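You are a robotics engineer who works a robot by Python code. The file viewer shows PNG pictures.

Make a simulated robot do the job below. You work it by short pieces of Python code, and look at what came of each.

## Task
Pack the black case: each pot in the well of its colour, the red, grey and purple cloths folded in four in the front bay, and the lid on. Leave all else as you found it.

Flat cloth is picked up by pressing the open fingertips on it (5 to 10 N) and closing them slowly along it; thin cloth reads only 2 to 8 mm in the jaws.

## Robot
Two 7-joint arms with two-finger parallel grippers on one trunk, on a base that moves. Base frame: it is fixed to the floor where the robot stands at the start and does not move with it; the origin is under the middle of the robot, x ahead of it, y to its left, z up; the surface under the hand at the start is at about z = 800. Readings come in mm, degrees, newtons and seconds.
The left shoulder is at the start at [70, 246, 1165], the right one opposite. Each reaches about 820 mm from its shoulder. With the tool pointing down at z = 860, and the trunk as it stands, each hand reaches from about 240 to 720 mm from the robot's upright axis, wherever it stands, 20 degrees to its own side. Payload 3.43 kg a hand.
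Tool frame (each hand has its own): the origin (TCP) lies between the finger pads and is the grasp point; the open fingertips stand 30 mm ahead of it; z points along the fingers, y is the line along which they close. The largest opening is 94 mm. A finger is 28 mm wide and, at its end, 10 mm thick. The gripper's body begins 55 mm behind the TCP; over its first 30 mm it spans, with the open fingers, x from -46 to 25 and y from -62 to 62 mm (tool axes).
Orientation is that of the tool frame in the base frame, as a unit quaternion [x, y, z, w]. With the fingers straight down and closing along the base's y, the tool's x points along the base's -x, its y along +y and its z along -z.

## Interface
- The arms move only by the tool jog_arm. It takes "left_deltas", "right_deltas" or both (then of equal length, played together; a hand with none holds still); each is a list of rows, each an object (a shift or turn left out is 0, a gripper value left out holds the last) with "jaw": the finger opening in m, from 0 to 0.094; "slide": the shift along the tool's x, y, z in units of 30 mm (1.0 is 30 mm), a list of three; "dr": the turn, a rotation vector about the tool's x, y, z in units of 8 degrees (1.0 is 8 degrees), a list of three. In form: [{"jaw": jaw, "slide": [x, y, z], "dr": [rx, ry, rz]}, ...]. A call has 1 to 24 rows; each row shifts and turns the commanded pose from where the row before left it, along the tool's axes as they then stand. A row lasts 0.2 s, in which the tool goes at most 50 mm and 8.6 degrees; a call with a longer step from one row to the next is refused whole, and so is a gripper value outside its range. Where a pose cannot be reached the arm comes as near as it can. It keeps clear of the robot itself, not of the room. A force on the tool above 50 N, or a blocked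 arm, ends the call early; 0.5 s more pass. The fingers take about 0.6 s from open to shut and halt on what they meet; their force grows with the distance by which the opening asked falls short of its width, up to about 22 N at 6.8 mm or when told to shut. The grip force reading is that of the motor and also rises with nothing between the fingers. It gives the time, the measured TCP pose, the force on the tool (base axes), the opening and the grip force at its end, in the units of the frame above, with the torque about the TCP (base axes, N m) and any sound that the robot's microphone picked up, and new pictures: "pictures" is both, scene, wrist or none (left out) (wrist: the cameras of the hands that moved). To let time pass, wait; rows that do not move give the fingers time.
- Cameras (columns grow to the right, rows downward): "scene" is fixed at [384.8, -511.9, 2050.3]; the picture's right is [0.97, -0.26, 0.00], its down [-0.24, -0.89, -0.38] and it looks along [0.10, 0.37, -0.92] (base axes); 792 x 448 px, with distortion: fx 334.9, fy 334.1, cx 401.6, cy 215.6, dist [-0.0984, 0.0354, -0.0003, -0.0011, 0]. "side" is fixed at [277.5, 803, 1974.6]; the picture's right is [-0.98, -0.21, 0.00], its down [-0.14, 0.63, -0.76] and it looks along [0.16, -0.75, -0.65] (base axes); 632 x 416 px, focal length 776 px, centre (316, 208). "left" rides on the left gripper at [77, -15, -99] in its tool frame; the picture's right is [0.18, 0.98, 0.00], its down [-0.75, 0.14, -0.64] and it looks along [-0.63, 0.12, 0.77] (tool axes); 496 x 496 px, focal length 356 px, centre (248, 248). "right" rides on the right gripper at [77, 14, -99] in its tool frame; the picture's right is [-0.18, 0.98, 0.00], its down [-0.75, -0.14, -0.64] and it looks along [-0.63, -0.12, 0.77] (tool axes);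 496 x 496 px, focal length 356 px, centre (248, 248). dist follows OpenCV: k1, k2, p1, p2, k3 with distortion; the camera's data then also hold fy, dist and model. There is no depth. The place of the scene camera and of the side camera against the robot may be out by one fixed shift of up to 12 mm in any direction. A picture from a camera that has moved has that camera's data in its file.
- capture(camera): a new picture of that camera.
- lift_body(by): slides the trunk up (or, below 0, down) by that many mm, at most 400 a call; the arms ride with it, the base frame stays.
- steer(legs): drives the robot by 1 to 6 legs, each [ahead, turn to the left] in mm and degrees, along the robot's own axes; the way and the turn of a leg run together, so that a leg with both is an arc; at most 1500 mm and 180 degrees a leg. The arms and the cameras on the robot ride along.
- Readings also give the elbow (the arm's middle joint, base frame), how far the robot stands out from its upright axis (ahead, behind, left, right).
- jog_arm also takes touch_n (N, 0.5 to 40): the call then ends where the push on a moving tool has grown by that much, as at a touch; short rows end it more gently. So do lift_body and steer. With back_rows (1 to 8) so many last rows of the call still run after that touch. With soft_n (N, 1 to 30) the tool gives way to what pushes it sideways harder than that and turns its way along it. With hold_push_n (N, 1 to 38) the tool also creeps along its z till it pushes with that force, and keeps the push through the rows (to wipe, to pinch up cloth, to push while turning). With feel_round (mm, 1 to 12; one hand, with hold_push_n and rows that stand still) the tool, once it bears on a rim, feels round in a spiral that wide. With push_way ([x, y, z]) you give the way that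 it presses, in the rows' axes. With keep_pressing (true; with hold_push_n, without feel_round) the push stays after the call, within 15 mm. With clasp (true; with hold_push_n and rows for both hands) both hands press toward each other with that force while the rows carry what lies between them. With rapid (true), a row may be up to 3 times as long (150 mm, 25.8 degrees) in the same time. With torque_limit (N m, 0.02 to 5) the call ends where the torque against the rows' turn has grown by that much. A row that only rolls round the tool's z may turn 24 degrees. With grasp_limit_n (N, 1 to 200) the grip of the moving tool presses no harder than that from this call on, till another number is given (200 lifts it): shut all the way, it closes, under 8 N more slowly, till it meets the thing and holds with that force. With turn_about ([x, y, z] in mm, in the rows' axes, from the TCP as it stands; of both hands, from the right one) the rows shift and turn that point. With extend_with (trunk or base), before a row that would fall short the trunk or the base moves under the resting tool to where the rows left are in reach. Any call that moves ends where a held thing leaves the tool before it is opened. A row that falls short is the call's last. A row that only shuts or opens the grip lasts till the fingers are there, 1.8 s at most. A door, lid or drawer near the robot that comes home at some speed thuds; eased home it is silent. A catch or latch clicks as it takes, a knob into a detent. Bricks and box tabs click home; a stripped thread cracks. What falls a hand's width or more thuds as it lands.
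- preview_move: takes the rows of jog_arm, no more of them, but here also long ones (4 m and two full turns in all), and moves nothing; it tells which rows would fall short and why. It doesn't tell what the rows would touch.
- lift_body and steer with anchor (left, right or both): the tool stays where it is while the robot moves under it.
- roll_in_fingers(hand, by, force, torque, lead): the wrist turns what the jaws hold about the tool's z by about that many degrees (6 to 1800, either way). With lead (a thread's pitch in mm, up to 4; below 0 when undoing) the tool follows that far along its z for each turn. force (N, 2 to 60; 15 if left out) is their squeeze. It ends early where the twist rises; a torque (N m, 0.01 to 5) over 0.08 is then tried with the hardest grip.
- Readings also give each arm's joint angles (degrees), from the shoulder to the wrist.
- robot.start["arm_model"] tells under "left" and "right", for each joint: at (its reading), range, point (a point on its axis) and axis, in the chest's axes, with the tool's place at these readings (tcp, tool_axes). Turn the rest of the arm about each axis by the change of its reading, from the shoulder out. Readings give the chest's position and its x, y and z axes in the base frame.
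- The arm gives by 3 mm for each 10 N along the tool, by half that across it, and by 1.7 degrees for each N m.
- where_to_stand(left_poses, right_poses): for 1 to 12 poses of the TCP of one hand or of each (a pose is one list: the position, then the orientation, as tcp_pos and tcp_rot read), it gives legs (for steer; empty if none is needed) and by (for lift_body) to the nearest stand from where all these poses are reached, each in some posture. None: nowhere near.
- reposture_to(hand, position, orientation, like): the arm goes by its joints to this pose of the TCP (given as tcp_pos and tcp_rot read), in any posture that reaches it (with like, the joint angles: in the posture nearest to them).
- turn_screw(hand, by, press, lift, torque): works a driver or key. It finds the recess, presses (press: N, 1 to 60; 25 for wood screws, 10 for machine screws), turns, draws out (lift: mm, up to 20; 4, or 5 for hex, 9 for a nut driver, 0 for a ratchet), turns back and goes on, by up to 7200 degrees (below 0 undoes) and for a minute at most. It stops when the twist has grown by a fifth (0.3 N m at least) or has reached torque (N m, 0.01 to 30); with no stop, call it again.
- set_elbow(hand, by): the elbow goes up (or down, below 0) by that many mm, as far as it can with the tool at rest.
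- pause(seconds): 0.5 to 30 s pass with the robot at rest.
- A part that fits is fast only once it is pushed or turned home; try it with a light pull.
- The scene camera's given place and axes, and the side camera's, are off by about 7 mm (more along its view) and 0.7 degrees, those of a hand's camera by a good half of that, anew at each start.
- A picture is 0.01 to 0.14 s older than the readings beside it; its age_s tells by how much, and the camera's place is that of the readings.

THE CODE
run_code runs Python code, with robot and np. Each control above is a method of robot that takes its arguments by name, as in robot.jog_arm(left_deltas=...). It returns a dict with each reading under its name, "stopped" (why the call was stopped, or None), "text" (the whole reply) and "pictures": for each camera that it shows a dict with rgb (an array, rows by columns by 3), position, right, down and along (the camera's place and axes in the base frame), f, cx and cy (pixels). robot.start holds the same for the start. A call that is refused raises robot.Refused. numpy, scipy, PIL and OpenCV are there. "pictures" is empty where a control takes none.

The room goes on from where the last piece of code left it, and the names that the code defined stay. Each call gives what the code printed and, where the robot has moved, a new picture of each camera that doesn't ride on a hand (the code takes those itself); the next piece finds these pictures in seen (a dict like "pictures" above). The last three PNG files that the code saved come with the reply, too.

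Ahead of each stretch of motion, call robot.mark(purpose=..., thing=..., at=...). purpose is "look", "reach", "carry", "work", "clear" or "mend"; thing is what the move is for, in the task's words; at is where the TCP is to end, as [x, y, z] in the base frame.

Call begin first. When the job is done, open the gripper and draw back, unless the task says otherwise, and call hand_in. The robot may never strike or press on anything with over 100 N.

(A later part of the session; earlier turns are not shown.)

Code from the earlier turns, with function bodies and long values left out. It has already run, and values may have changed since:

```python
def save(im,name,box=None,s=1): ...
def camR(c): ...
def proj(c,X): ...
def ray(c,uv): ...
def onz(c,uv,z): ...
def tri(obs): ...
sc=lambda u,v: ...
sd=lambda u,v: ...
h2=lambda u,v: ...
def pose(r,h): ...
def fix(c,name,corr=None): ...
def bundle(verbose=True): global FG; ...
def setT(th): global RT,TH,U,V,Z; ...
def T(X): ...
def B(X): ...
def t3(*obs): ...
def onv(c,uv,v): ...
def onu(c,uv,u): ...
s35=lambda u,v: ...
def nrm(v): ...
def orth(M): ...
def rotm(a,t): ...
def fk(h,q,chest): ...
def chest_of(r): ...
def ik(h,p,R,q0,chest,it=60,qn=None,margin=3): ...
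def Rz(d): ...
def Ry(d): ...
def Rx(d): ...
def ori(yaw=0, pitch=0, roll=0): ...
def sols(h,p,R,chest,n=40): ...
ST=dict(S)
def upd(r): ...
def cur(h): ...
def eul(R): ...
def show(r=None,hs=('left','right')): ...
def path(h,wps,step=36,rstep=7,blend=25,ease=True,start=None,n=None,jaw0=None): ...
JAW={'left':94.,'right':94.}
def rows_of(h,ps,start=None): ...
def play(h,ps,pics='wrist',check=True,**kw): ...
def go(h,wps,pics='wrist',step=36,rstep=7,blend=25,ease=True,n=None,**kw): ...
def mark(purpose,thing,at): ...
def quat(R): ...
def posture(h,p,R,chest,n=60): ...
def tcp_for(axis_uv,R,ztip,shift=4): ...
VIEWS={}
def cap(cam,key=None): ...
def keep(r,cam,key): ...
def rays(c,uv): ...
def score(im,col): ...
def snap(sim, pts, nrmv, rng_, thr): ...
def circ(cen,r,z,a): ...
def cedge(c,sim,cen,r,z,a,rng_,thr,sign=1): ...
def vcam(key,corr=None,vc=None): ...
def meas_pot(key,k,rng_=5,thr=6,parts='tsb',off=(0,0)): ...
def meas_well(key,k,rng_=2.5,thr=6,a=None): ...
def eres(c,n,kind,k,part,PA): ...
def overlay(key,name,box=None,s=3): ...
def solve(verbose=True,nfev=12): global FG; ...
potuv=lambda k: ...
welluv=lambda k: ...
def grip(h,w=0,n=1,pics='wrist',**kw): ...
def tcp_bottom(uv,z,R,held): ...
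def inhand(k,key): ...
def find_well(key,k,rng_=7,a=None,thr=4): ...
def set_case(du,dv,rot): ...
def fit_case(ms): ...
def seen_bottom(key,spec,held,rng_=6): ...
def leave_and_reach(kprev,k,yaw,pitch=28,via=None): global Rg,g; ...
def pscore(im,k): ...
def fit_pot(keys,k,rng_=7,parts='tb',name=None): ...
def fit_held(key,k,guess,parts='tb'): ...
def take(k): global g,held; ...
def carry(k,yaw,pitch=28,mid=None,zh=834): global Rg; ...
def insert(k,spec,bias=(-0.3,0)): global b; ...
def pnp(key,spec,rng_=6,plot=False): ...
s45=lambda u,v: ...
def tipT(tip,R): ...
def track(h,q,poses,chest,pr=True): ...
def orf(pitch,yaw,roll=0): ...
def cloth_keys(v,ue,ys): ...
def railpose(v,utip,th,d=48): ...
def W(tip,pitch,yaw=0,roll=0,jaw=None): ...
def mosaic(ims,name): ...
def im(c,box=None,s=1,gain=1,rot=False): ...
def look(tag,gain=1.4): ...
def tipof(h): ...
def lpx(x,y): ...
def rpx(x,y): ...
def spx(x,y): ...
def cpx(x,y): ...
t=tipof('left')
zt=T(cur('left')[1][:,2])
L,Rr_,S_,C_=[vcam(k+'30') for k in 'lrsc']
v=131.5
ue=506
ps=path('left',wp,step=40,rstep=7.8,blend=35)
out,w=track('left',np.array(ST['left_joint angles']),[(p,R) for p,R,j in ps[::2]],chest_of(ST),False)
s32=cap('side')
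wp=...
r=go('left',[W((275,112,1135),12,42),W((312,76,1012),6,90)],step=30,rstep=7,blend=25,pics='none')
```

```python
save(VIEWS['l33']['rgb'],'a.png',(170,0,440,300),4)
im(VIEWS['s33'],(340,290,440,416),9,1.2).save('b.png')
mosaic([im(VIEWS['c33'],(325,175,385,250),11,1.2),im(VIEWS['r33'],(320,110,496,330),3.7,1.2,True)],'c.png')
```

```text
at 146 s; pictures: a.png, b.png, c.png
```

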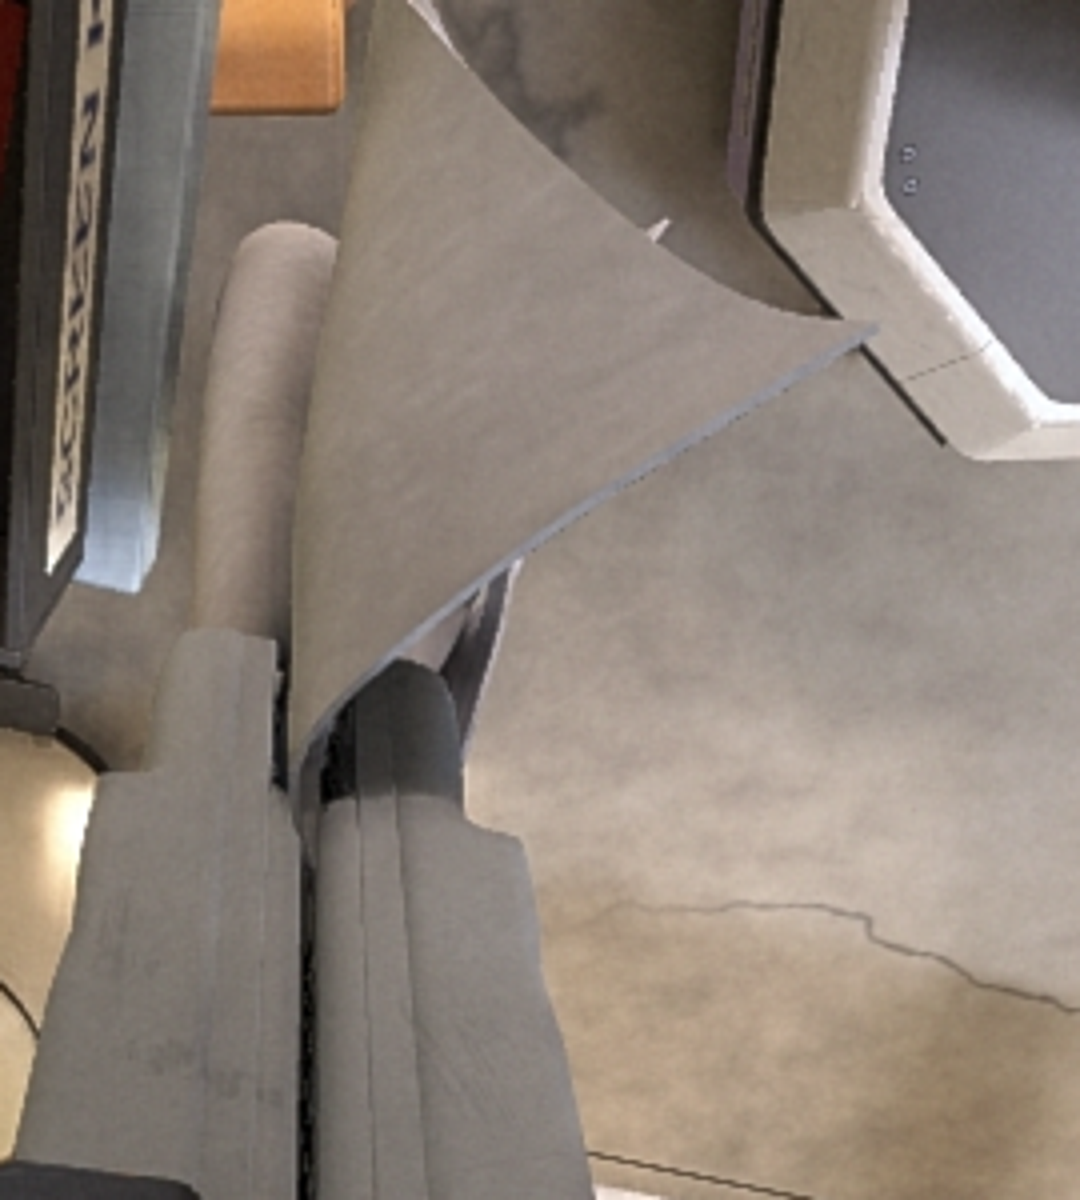

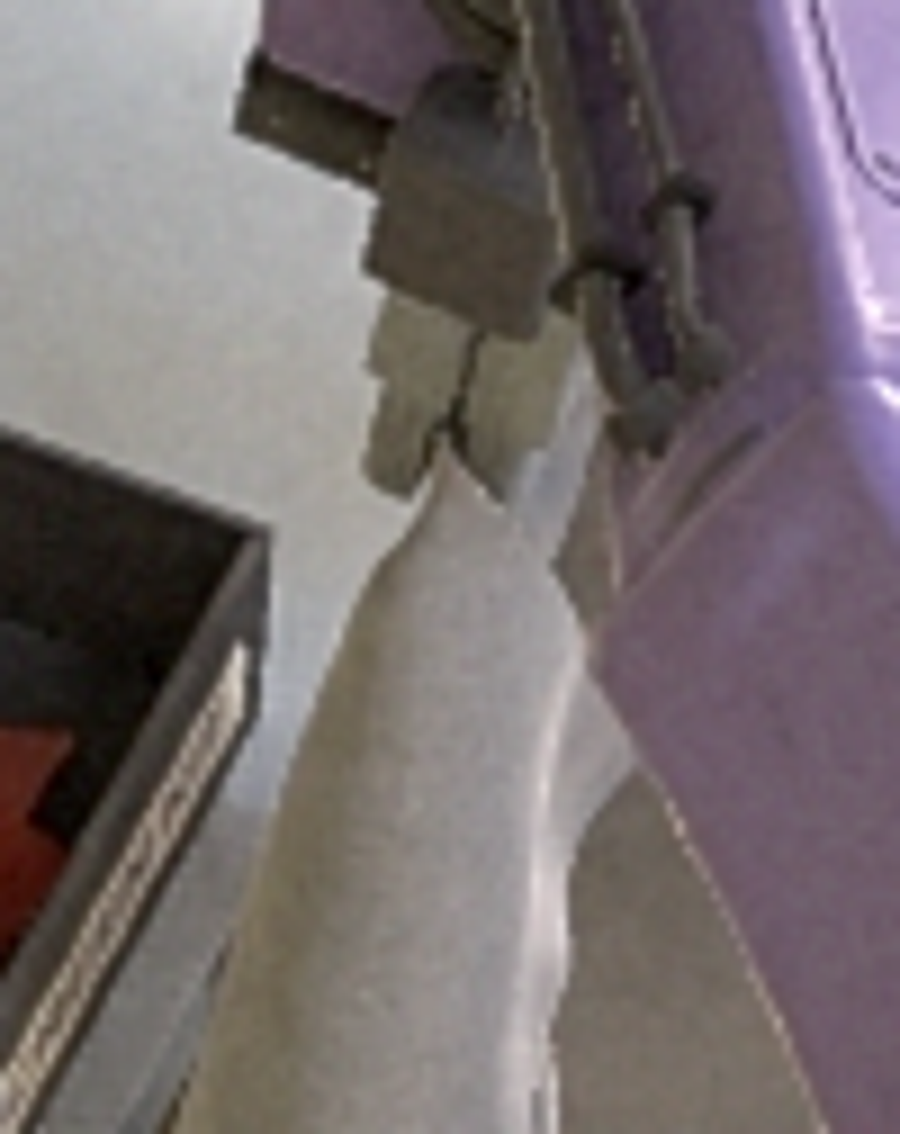

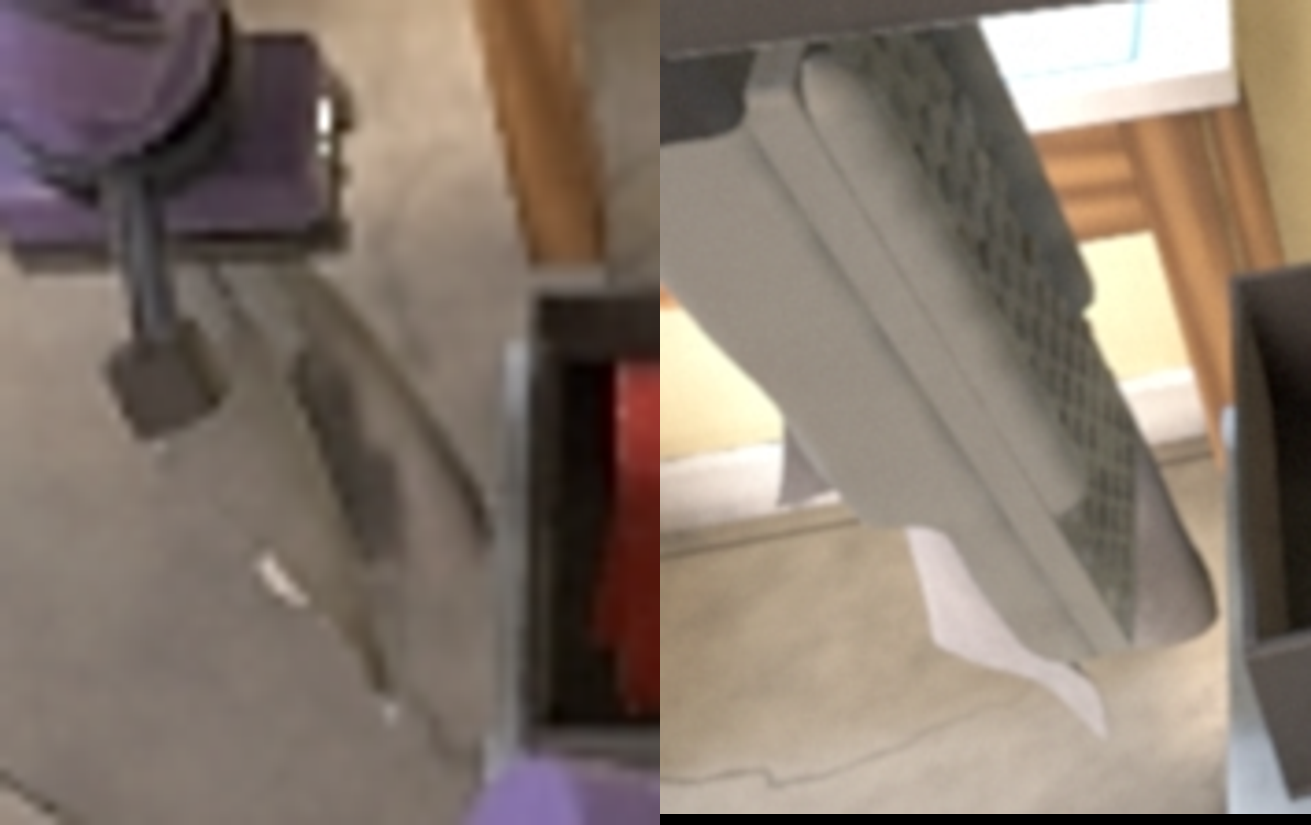

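```python
L,Rr_,S_,C_=[vcam(k+'33') for k in 'lrsc']
la=lambda x,y:(170+x/4,y/4); sb=lambda x,y:(340+x/9,290+y/9); cc=lambda x,y:(325+x/11,175+y/11); rc=lambda x,y:(496-(x-660)/3.7,330-y/3.7)
print('tip',tipof('left'))
print('hem bottom',t3((Rr_,rc(1106,738)),(C_,cc(393,715))))
print('fold bottom',t3((Rr_,rc(1200,640)),(L,la(280,222))),t3((Rr_,rc(1200,640)),(C_,cc(485,550))))
print('top corner A',t3((Rr_,rc(780,505)),(L,la(878,327))))
print('top corner B',t3((Rr_,rc(780,505)),(L,la(668,218))))
print('C',t3((Rr_,rc(935,640)),(C_,cc(275,585))))
for z in(1000,980,960,940): print(z,T(onz(L,la(878,327),z)),T(onz(L,la(515,565),z)),T(onz(S_,sb(585,660),z)),T(onz(S_,sb(635,770),z)),T(onz(S_,sb(545,780),z)))
```

```text
tip [ 312.4   76.4 1011.7]
hem bottom (array([329.7,  12.1, 811.1]), [array([ 1.3, -0.6]), array([ 0.3, -0.1])])
fold bottom (array([345.2,  76.7, 769.6]), [array([ 1.3, -0.9]), array([-1.8,  0.5])]) (array([347.2,  94.9, 751.5]), [array([-3.5,  1.2]), array([-1.1,  0.2])])
top corner A (array([247.4,  54.1, 878.2]), [array([17.9, -4.3]), array([-23.8,   2.3])])
top corner B (array([273.3,  38.6, 892.1]), [array([-0.8,  0.3]), array([ 1.1, -0.3])])
C (array([283.5,  57.2, 817. ]), [array([-2.1,  1.2]), array([-0.5,  0.3])])
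1000 [ 268.6   27.4 1000. ] [ 294.1   55.8 1000. ] [ 277.3   98.8 1000. ] [ 260.9  117.  1000. ] [ 274.  126. 1000.]
980 [262.7  31.1 980. ] [291.8  63.4 980. ] [281.7  83.4 980. ] [264.9 102.  980. ] [278.3 111.1 980. ]
960 [256.9  34.7 960. ] [289.5  71.1 960. ] [286.   67.9 960. ] [269.   86.9 960. ] [282.6  96.2 960. ]
940 [251.   38.3 940. ] [287.3  78.7 940. ] [290.4  52.5 940. ] [273.   71.8 940. ] [286.9  81.3 940. ]
at 146 s; pictures: none, as the robot has not moved
```

```python
def avg(cam,n=4):
    cs=[cap(cam) for i in range(n)];c=dict(cs[0]);c['rgb']=np.mean([x['rgb'] for x in cs],0);return c
def diffim(a,b,g=6):
    a=a['rgb'].astype(float);b=b['rgb'].astype(float);k=np.median(a.reshape(-1,3)/np.maximum(b.reshape(-1,3),1),axis=0)
    return {'rgb':np.clip(128+g*(a-b*k),0,255)}
A=avg('scene');Bq=avg('right');Cq=avg('side')
mosaic([im(diffim(A,VIEWS['c27'],4),(325,175,385,260),10),im(A,(325,175,385,260),10)],'a.png')
mosaic([im(diffim(Bq,VIEWS['r20'],4),(330,40,496,300),3.5,1,True),im(Bq,(330,40,496,300),3.5,1,True)],'b.png')
im(VIEWS['l32'],(170,0,330,230),5,1.6).save('c.png')
```

```text
at 150 s; pictures: a.png, b.png, c.png
```

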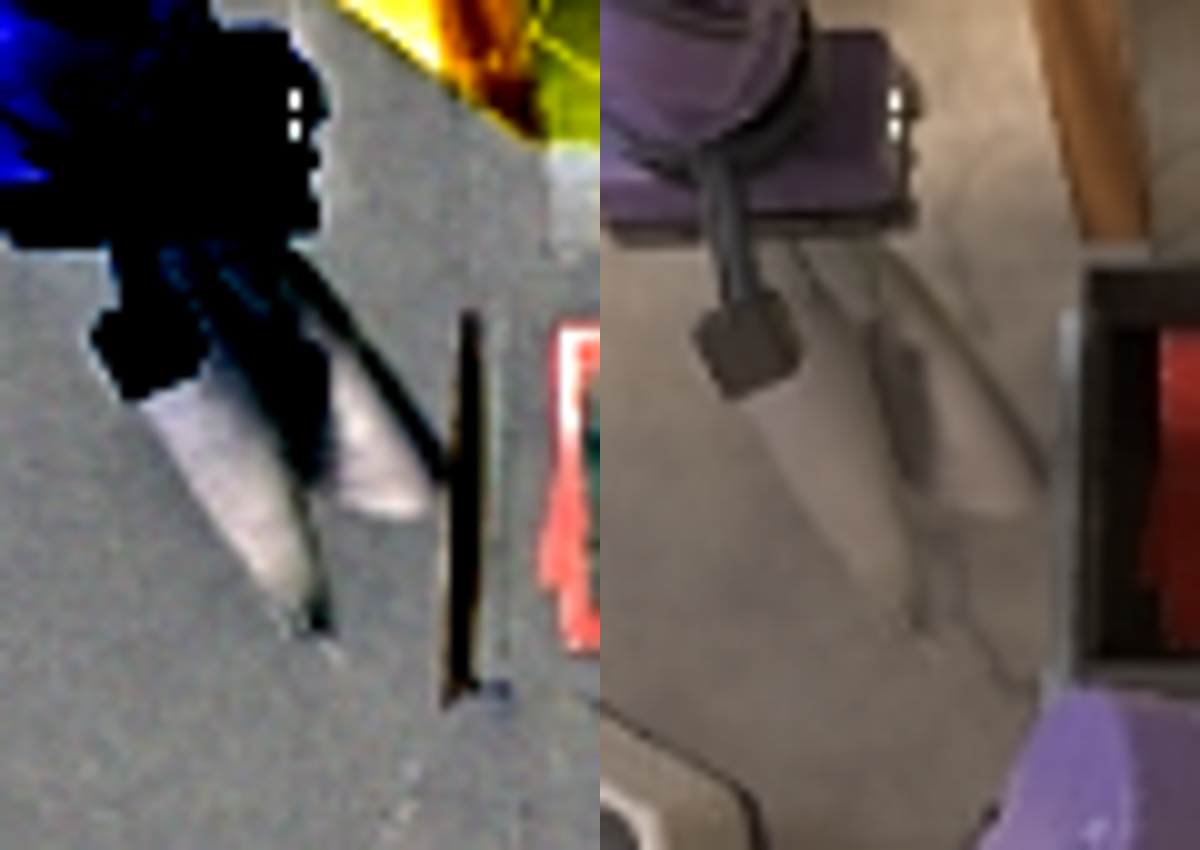

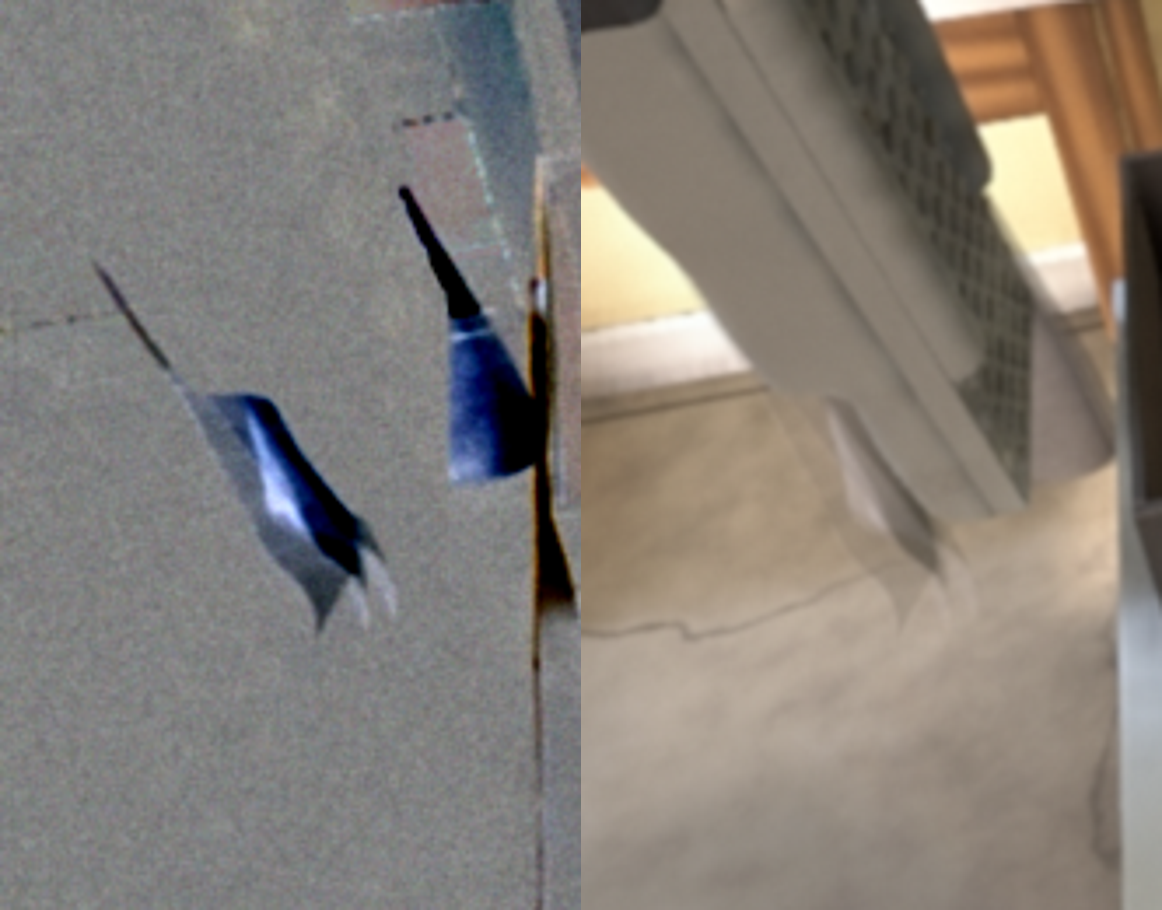

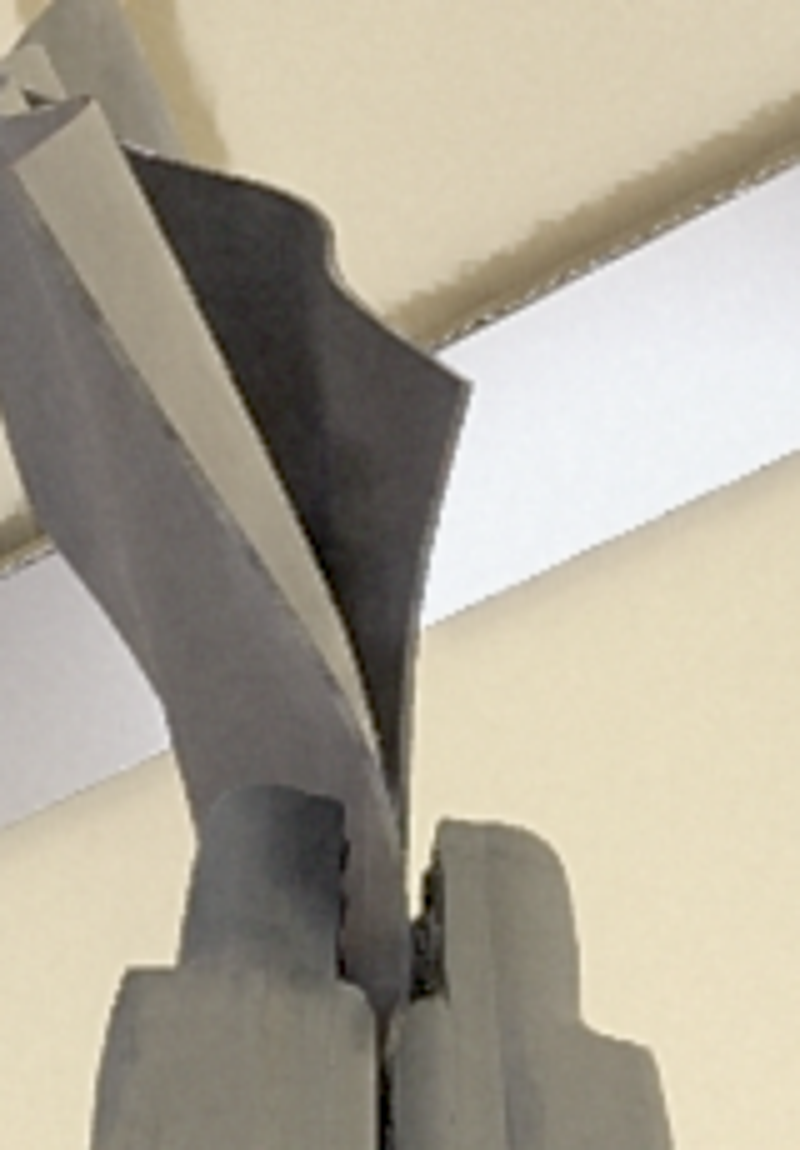

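```python
r=upd(robot.pause(seconds=4));show(r,['left'])
for k,cam in zip('lrsc',['left','right','side','scene']): cap(cam,k+'34')
mosaic([im(diffim(VIEWS['c34'],VIEWS['c27'],4),(325,175,385,260),10),im(diffim(VIEWS['r34'],VIEWS['r20'],4),(330,40,496,300),3.3,1,True)],'a.png')
mosaic([im(VIEWS['s34'],(340,290,440,416),7,1.2),im(VIEWS['r34'],(330,40,496,300),3.3,1,True)],'b.png')
save(VIEWS['l34']['rgb'],'c.png',(170,0,440,300),4)
```

```text
t 158.2 stopped: None {}
left tcp [ 309.3   76.2 1041.7] z [0.1, 0.0, -0.99] y [-0.99, 0.0, -0.1] gap 5.8 gf 22.8 F [1.5 2.1 0.8] q [127.7, 20.4, 74.9, 104.3, 90.2, 94.7, -55.5] elb [ 112.   360.2 1262. ] chest z 1095.6
at 159 s; pictures: scene, side, a.png, b.png, c.png
```

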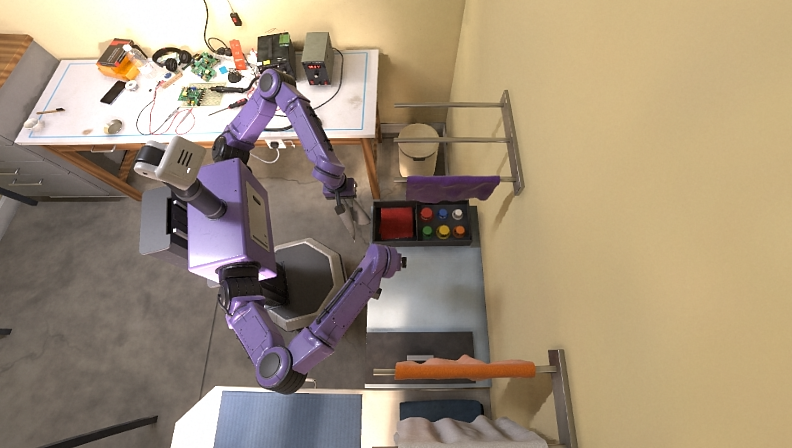

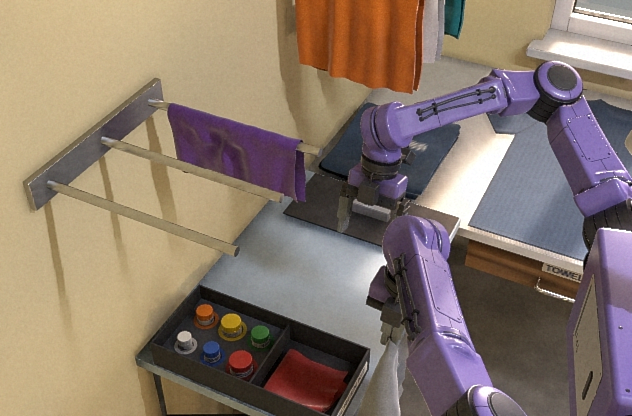

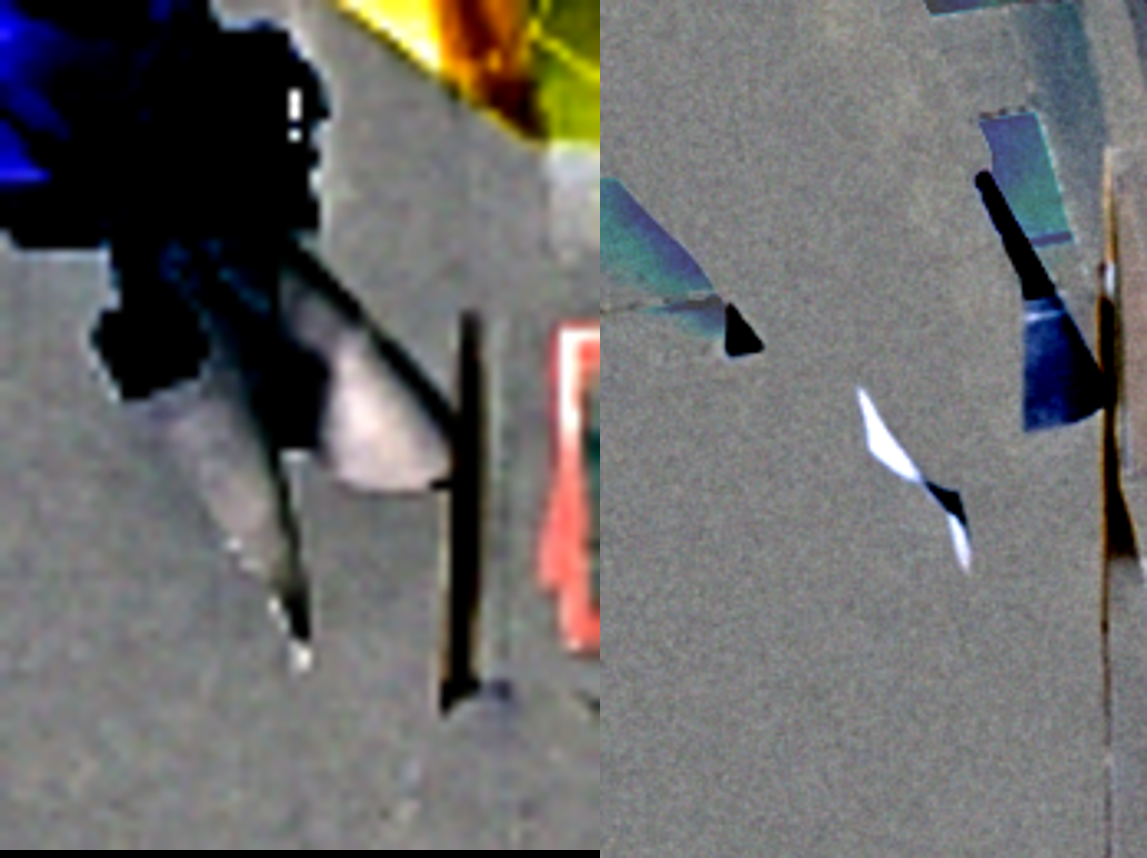

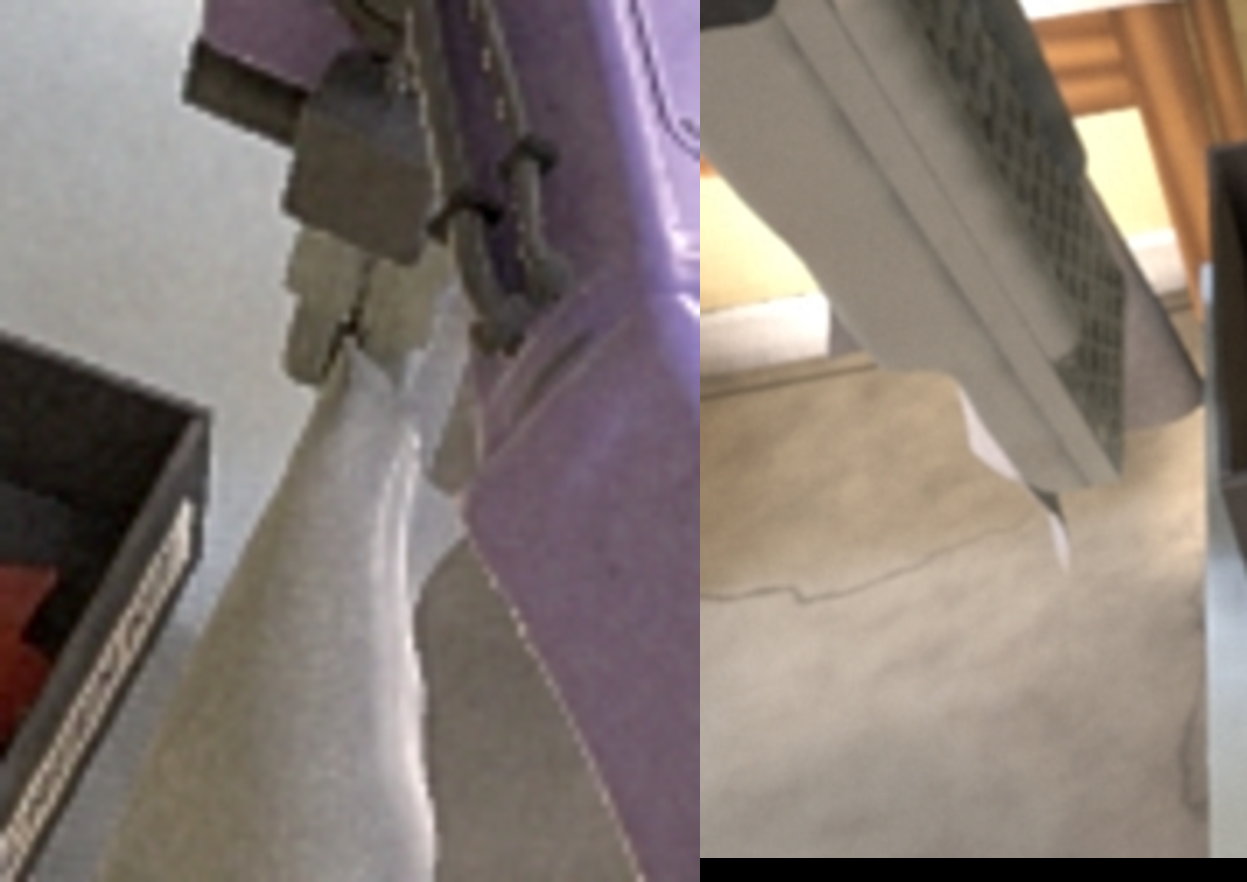

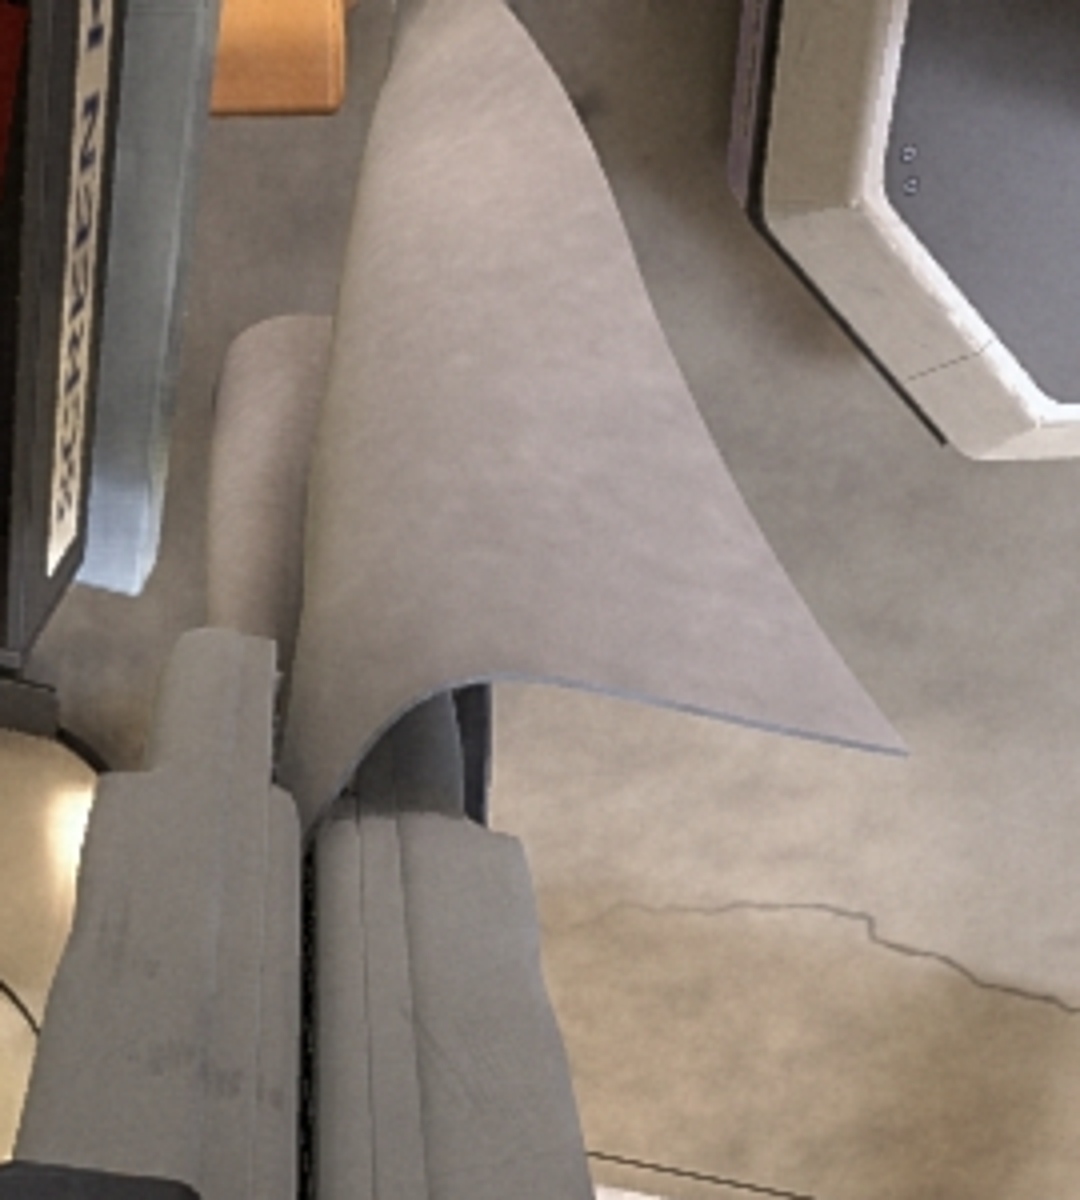

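```python
def play2(pl,pr,pics='none',**kw):
    n=max(len(pl),len(pr));pl=pl+[pl[-1]]*(n-len(pl));pr=pr+[pr[-1]]*(n-len(pr))
    a=rows_of('left',pl);b=rows_of('right',pr)
    for i in range(0,n,24):
        pv=robot.preview_move(left_deltas=a[i:i+24],right_deltas=b[i:i+24])
        if 'every row is in reach' not in pv['text']: print('PREVIEW',pv['text']);raise Exception('reach')
        r=upd(robot.jog_arm(left_deltas=a[i:i+24],right_deltas=b[i:i+24],pictures=pics,**kw))
        j=min(i+24,n)-1;JAW['left']=pl[j][2];JAW['right']=pr[j][2]
        if r['stopped']: break
    return r
pl=path('left',[W((305,-10,1070),8,125,-4),W((330,-90,1100),12,160,-8),W((415,-95,1100),14,180,-8),W((415,-95,1068),14,180,-8)],step=20,rstep=6,blend=25)
Rr=ori(90,62);pr=path('right',[(np.array([425,-230,1020.]),ori(89,35),94),(np.array([415,-295,975.]),Rr,94)],step=25,rstep=6)
print(len(pl),len(pr))
for h,ps in(('left',pl),('right',pr)):
    out,w=track(h,np.array(ST[h+'_joint angles']),[(p,R) for p,R,j in ps[::2]+ps[-1:]],chest_of(ST),False);print(h,w,out[-1])
mark('mend','grey cloth',pl[-1][0])
r=play2(pl,pr);show(r)
r=upd(robot.pause(seconds=2))
def look4(tag):
    for k,cam in zip('lrsc',['left','right','side','scene']): cap(cam,k+tag)
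look4('35')
mosaic([im(VIEWS['l35'],(0,0,496,350),1.6,1.1,True),im(VIEWS['r35'],(0,0,496,350),1.6,1.1,True)],'a.png')
mosaic([im(VIEWS['s35'],(280,180,460,380),4,1.1),im(VIEWS['c35'],(335,220,435,320),8,1.1)],'b.png')
```

```text
20 10
left 0.06464000503218276 (array([125.1, -13. ,  78.8,  59.9,  93.9,  92.7,  29.7]), np.float64(8.68556432997942e-05), array([ 155. ,  197.5, 1249.3]), array([ 361.8,  -65.3, 1279.4]))
right 0.004189245909360524 (array([136.2, 103.7,  46.4, 101.8, -11.3, -92.7, -51.2]), np.float64(0.001677630158723964), array([  86. , -527.6, 1047.1]), array([ 415. , -462.8, 1064.2]))
t 163.3 stopped: None {}
left tcp [ 408.6  -90.4 1096.7] z [0.24, -0.13, -0.96] y [0.0, -0.99, 0.14] gap 5.8 gf 21.7 F [-0.3 -0.1 -0.1] q [124.5, -13.1, 79.4, 59.5, 92.8, 93.6, 29.5] elb [ 155.9  197.  1247. ] chest z 1095.6
right tcp [ 414.9 -295.   974.7] z [-0.0, 0.88, -0.47] y [-1.0, -0.0, 0.0] gap 92.4 gf 0.1 F [-0.3 -1.7 -1.4] q [137.8, 104.1, 45.2, 101.9, -11.7, -93.2, -50.5] elb [  85.8 -527.2 1045. ] chest z 1095.6
at 166 s; pictures: scene, side, a.png, b.png
```

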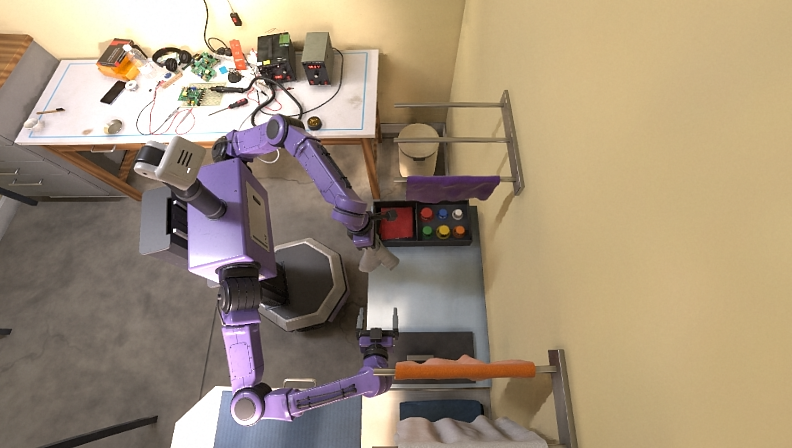

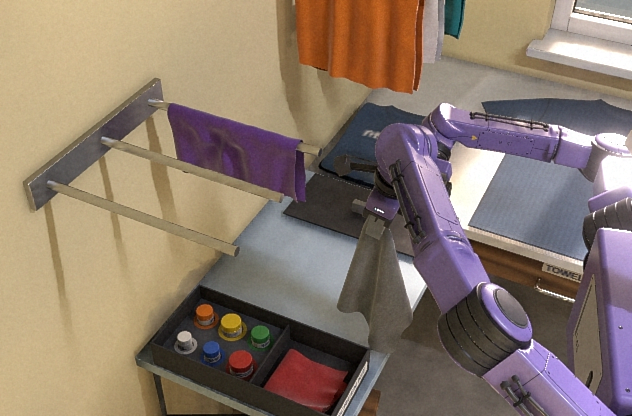

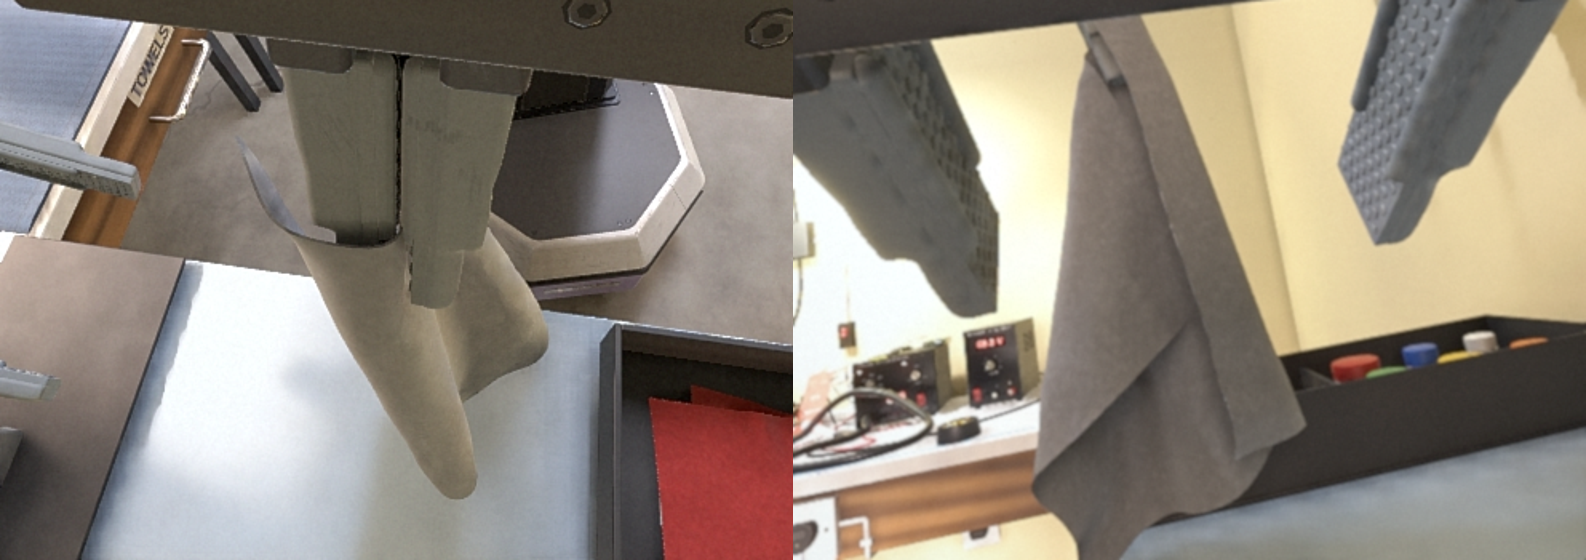

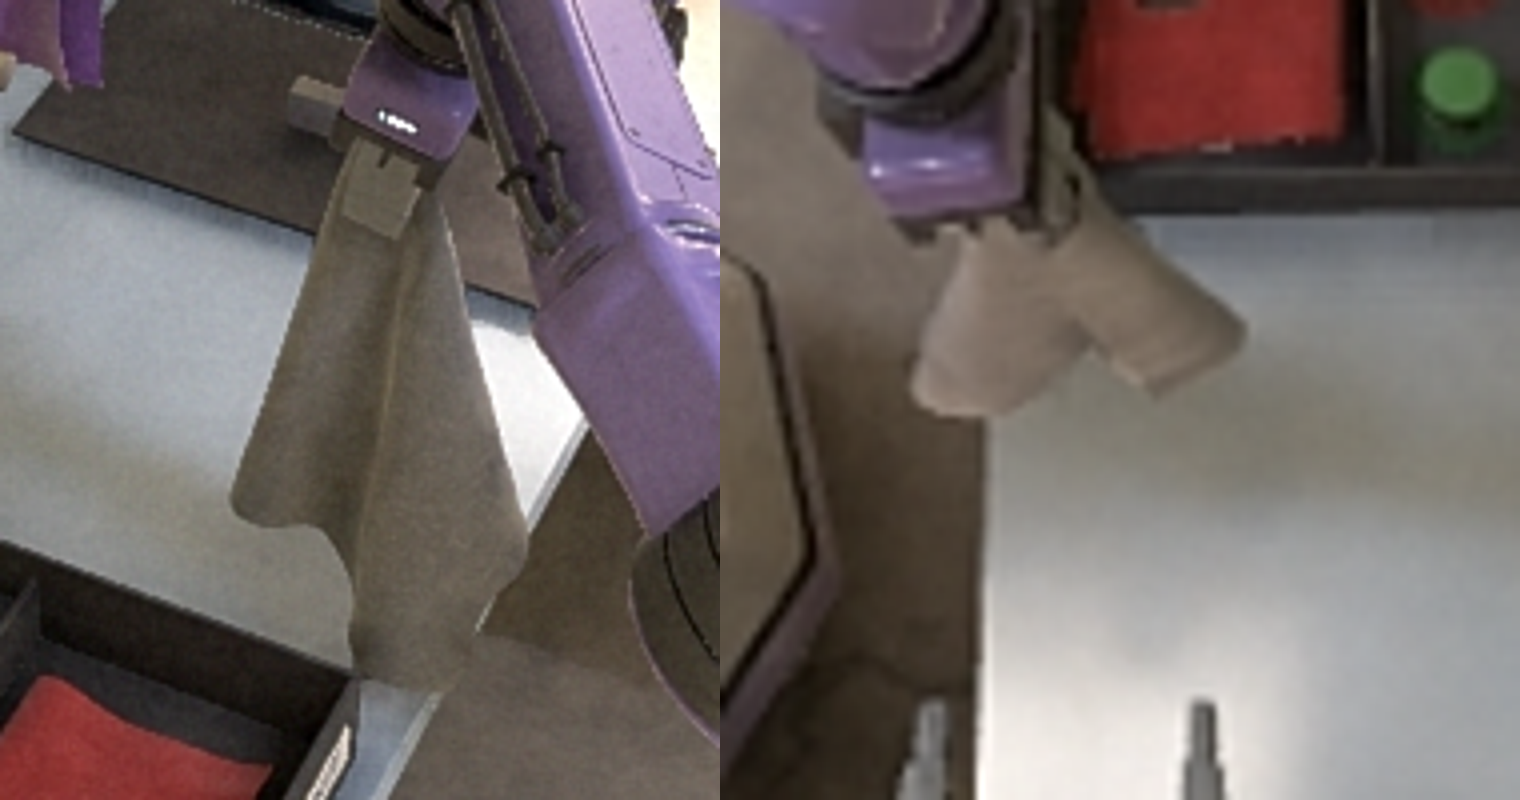

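```python
look4('36')
def enh(c,box,s,lo=40,hi=170,rot=False):
    a=np.clip((c['rgb'].astype(float)-lo)/(hi-lo),0,1)*255
    return im({'rgb':a},box,s,1,rot)
enh(VIEWS['r36'],(150,0,380,350),3.6,40,160,True).save('a.png')
mosaic([enh(VIEWS['c36'],(350,225,410,285),13,60,190),enh(VIEWS['s36'],(325,205,425,365),5,30,150)],'b.png')
enh(VIEWS['l36'],(120,0,380,310),3.6,50,200,True).save('c.png')
```

```text
at 170 s; pictures: a.png, b.png, c.png
```

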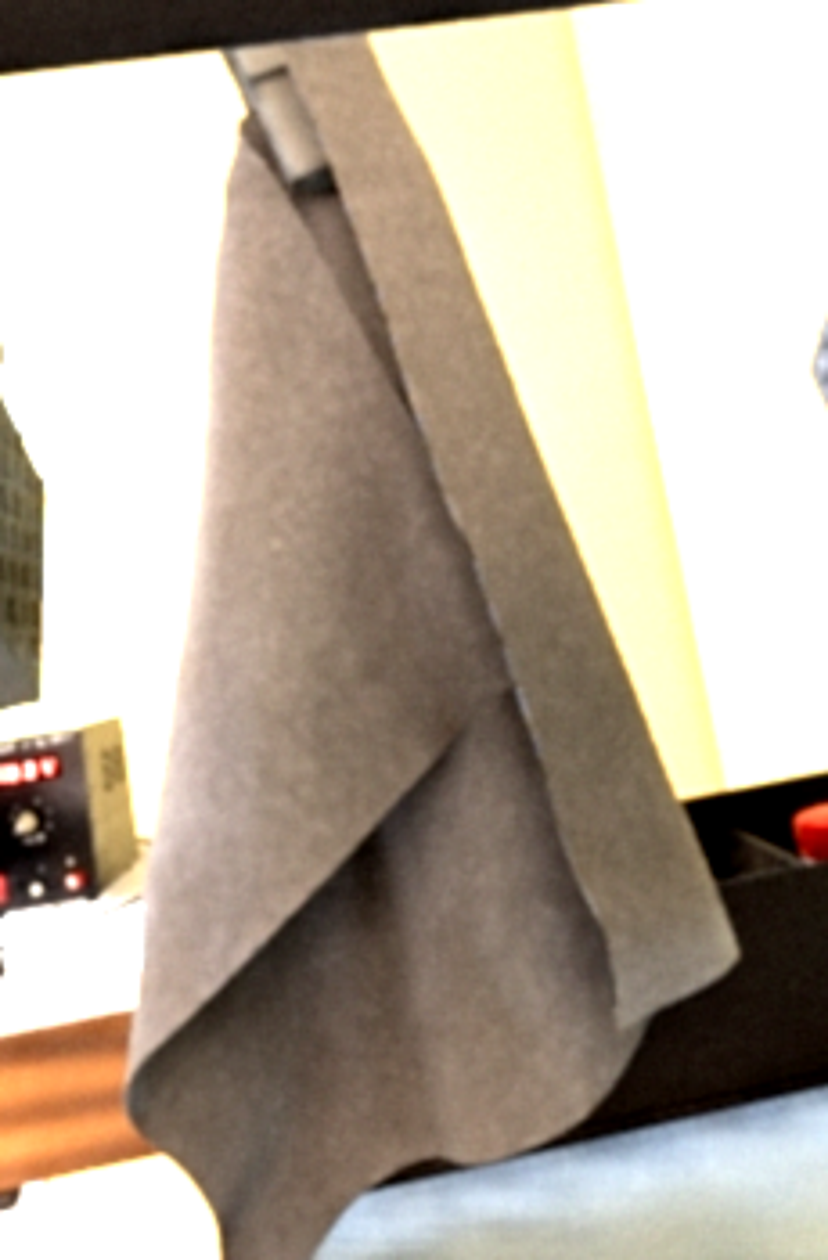

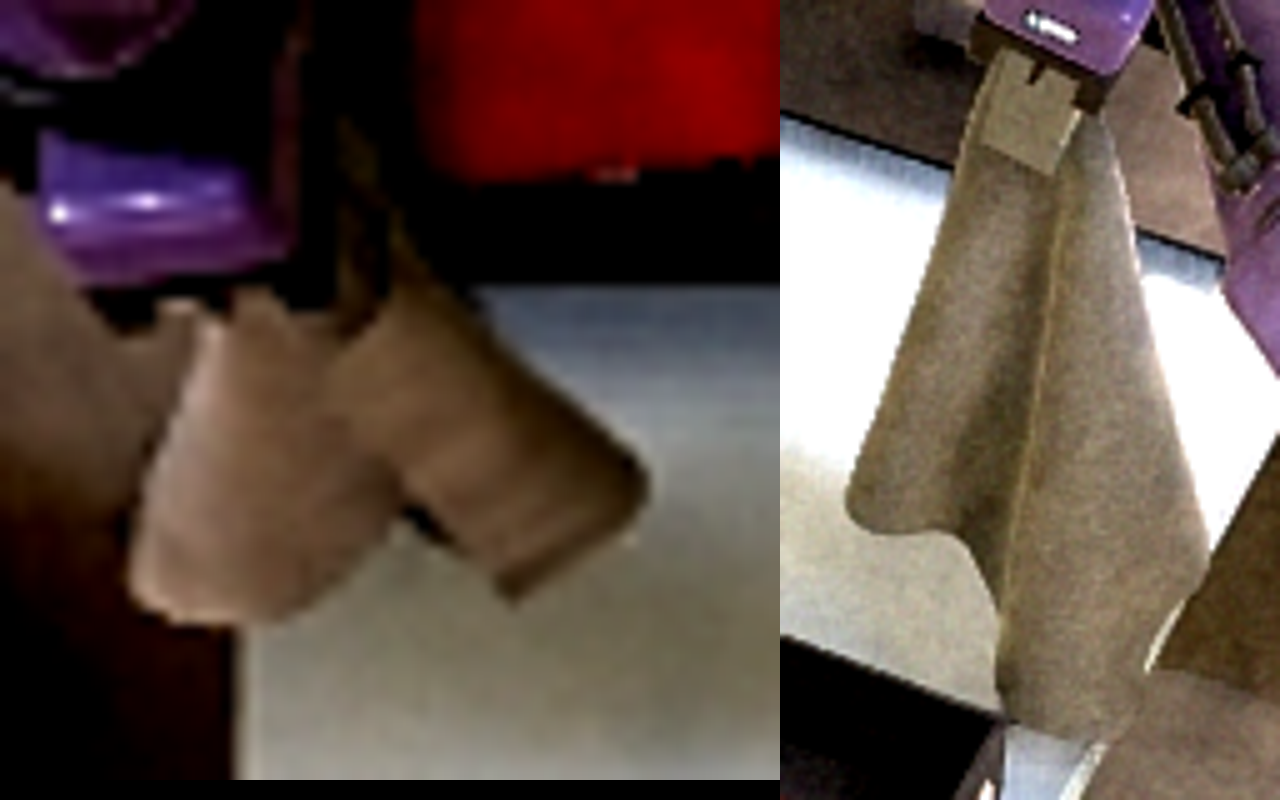

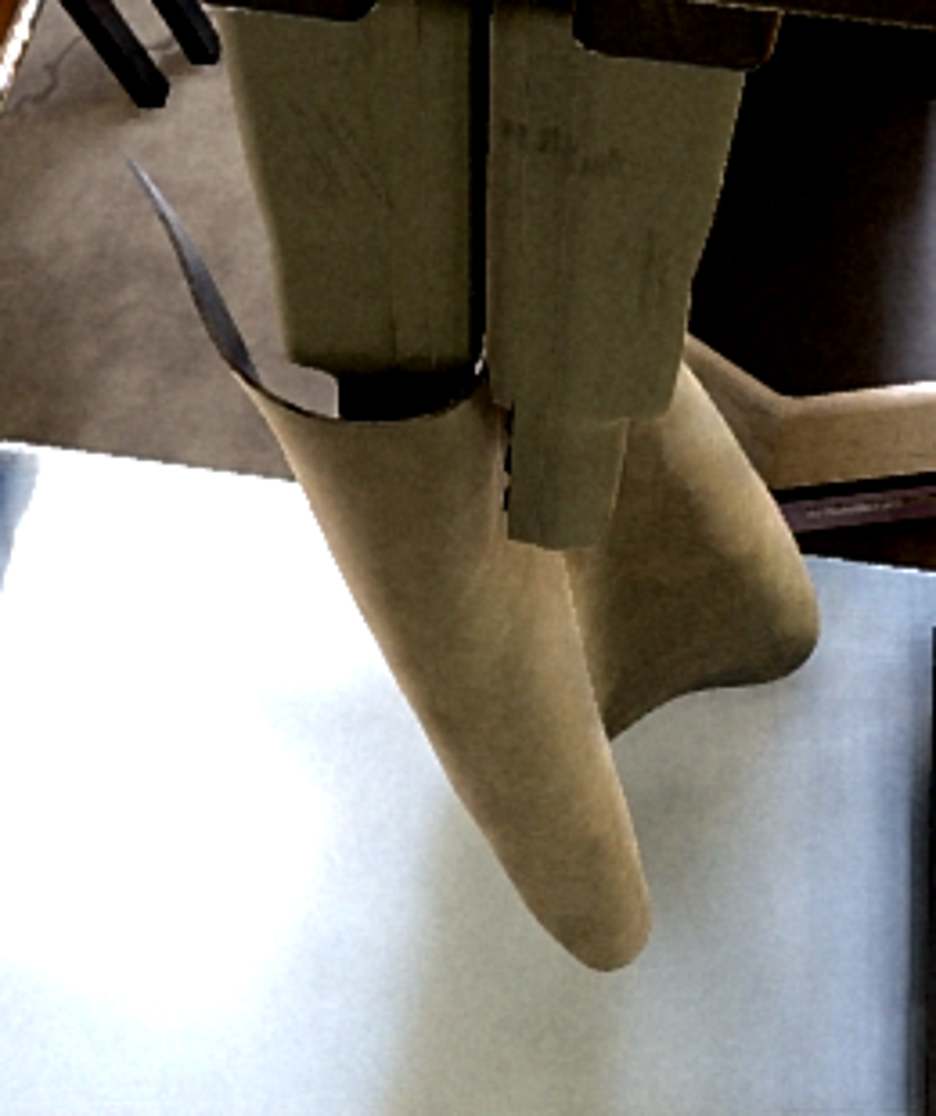

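```python
L,Rr_,S_,C_=[vcam(k+'36') for k in 'lrsc']
ra=lambda x,y:(380-x/3.6,350-y/3.6); cb=lambda x,y:(350+x/13,225+y/13); sb=lambda x,y:(325+(x-780)/5,205+y/5); lc=lambda x,y:(380-x/3.6,310-y/3.6)
print('tip',tipof('left'))
print('corner4',t3((Rr_,ra(620,1027)),(C_,cb(512,603))))
print('lobe A',t3((Rr_,ra(740,955)),(C_,cb(648,490)),(L,lc(610,970)),(S_,sb(848,505))))
print('lobe C',t3((Rr_,ra(128,1100)),(C_,cb(132,595)),(S_,sb(1210,555))))
print('lobe B',t3((L,lc(815,660)),(S_,sb(1040,725))))
print('corner1 ray',[T(onz(L,lc(127,158),z)) for z in(1100,1085,1070,1055)])
for n in 'lrc':
    pass
print(T(Rr_['position']),T(L['position']))
```

```text
tip [ 415.8  -94.4 1067.8]
corner4 (array([ 442.5, -122.8,  860.6]), [array([ 0.8, -0.1]), array([0.2, 0. ])])
lobe A (array([478.6, -88.7, 856.7]), [array([ 0.8, -4.5]), array([-0.1, -0.4]), array([-1.9,  0.4]), array([-0.6, -2.4])])
lobe C (array([ 338.8, -118.7,  864.3]), [array([ 0.8, -2.8]), array([ 0.1, -0.6]), array([ 0.2, -1. ])])
lobe B (array([386. , -49.9, 808.7]), [array([3.3, 8.1]), array([-4.5,  0.4])])
corner1 ray [array([ 400.3, -131.4, 1100. ]), array([ 392.4, -140.8, 1085. ]), array([ 384.5, -150.3, 1070. ]), array([ 376.6, -159.7, 1055. ])]
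[ 402.1 -415.6  949.7] [ 457.1  -63.4 1207.9]
at 170 s; pictures: none, as the robot has not moved
```

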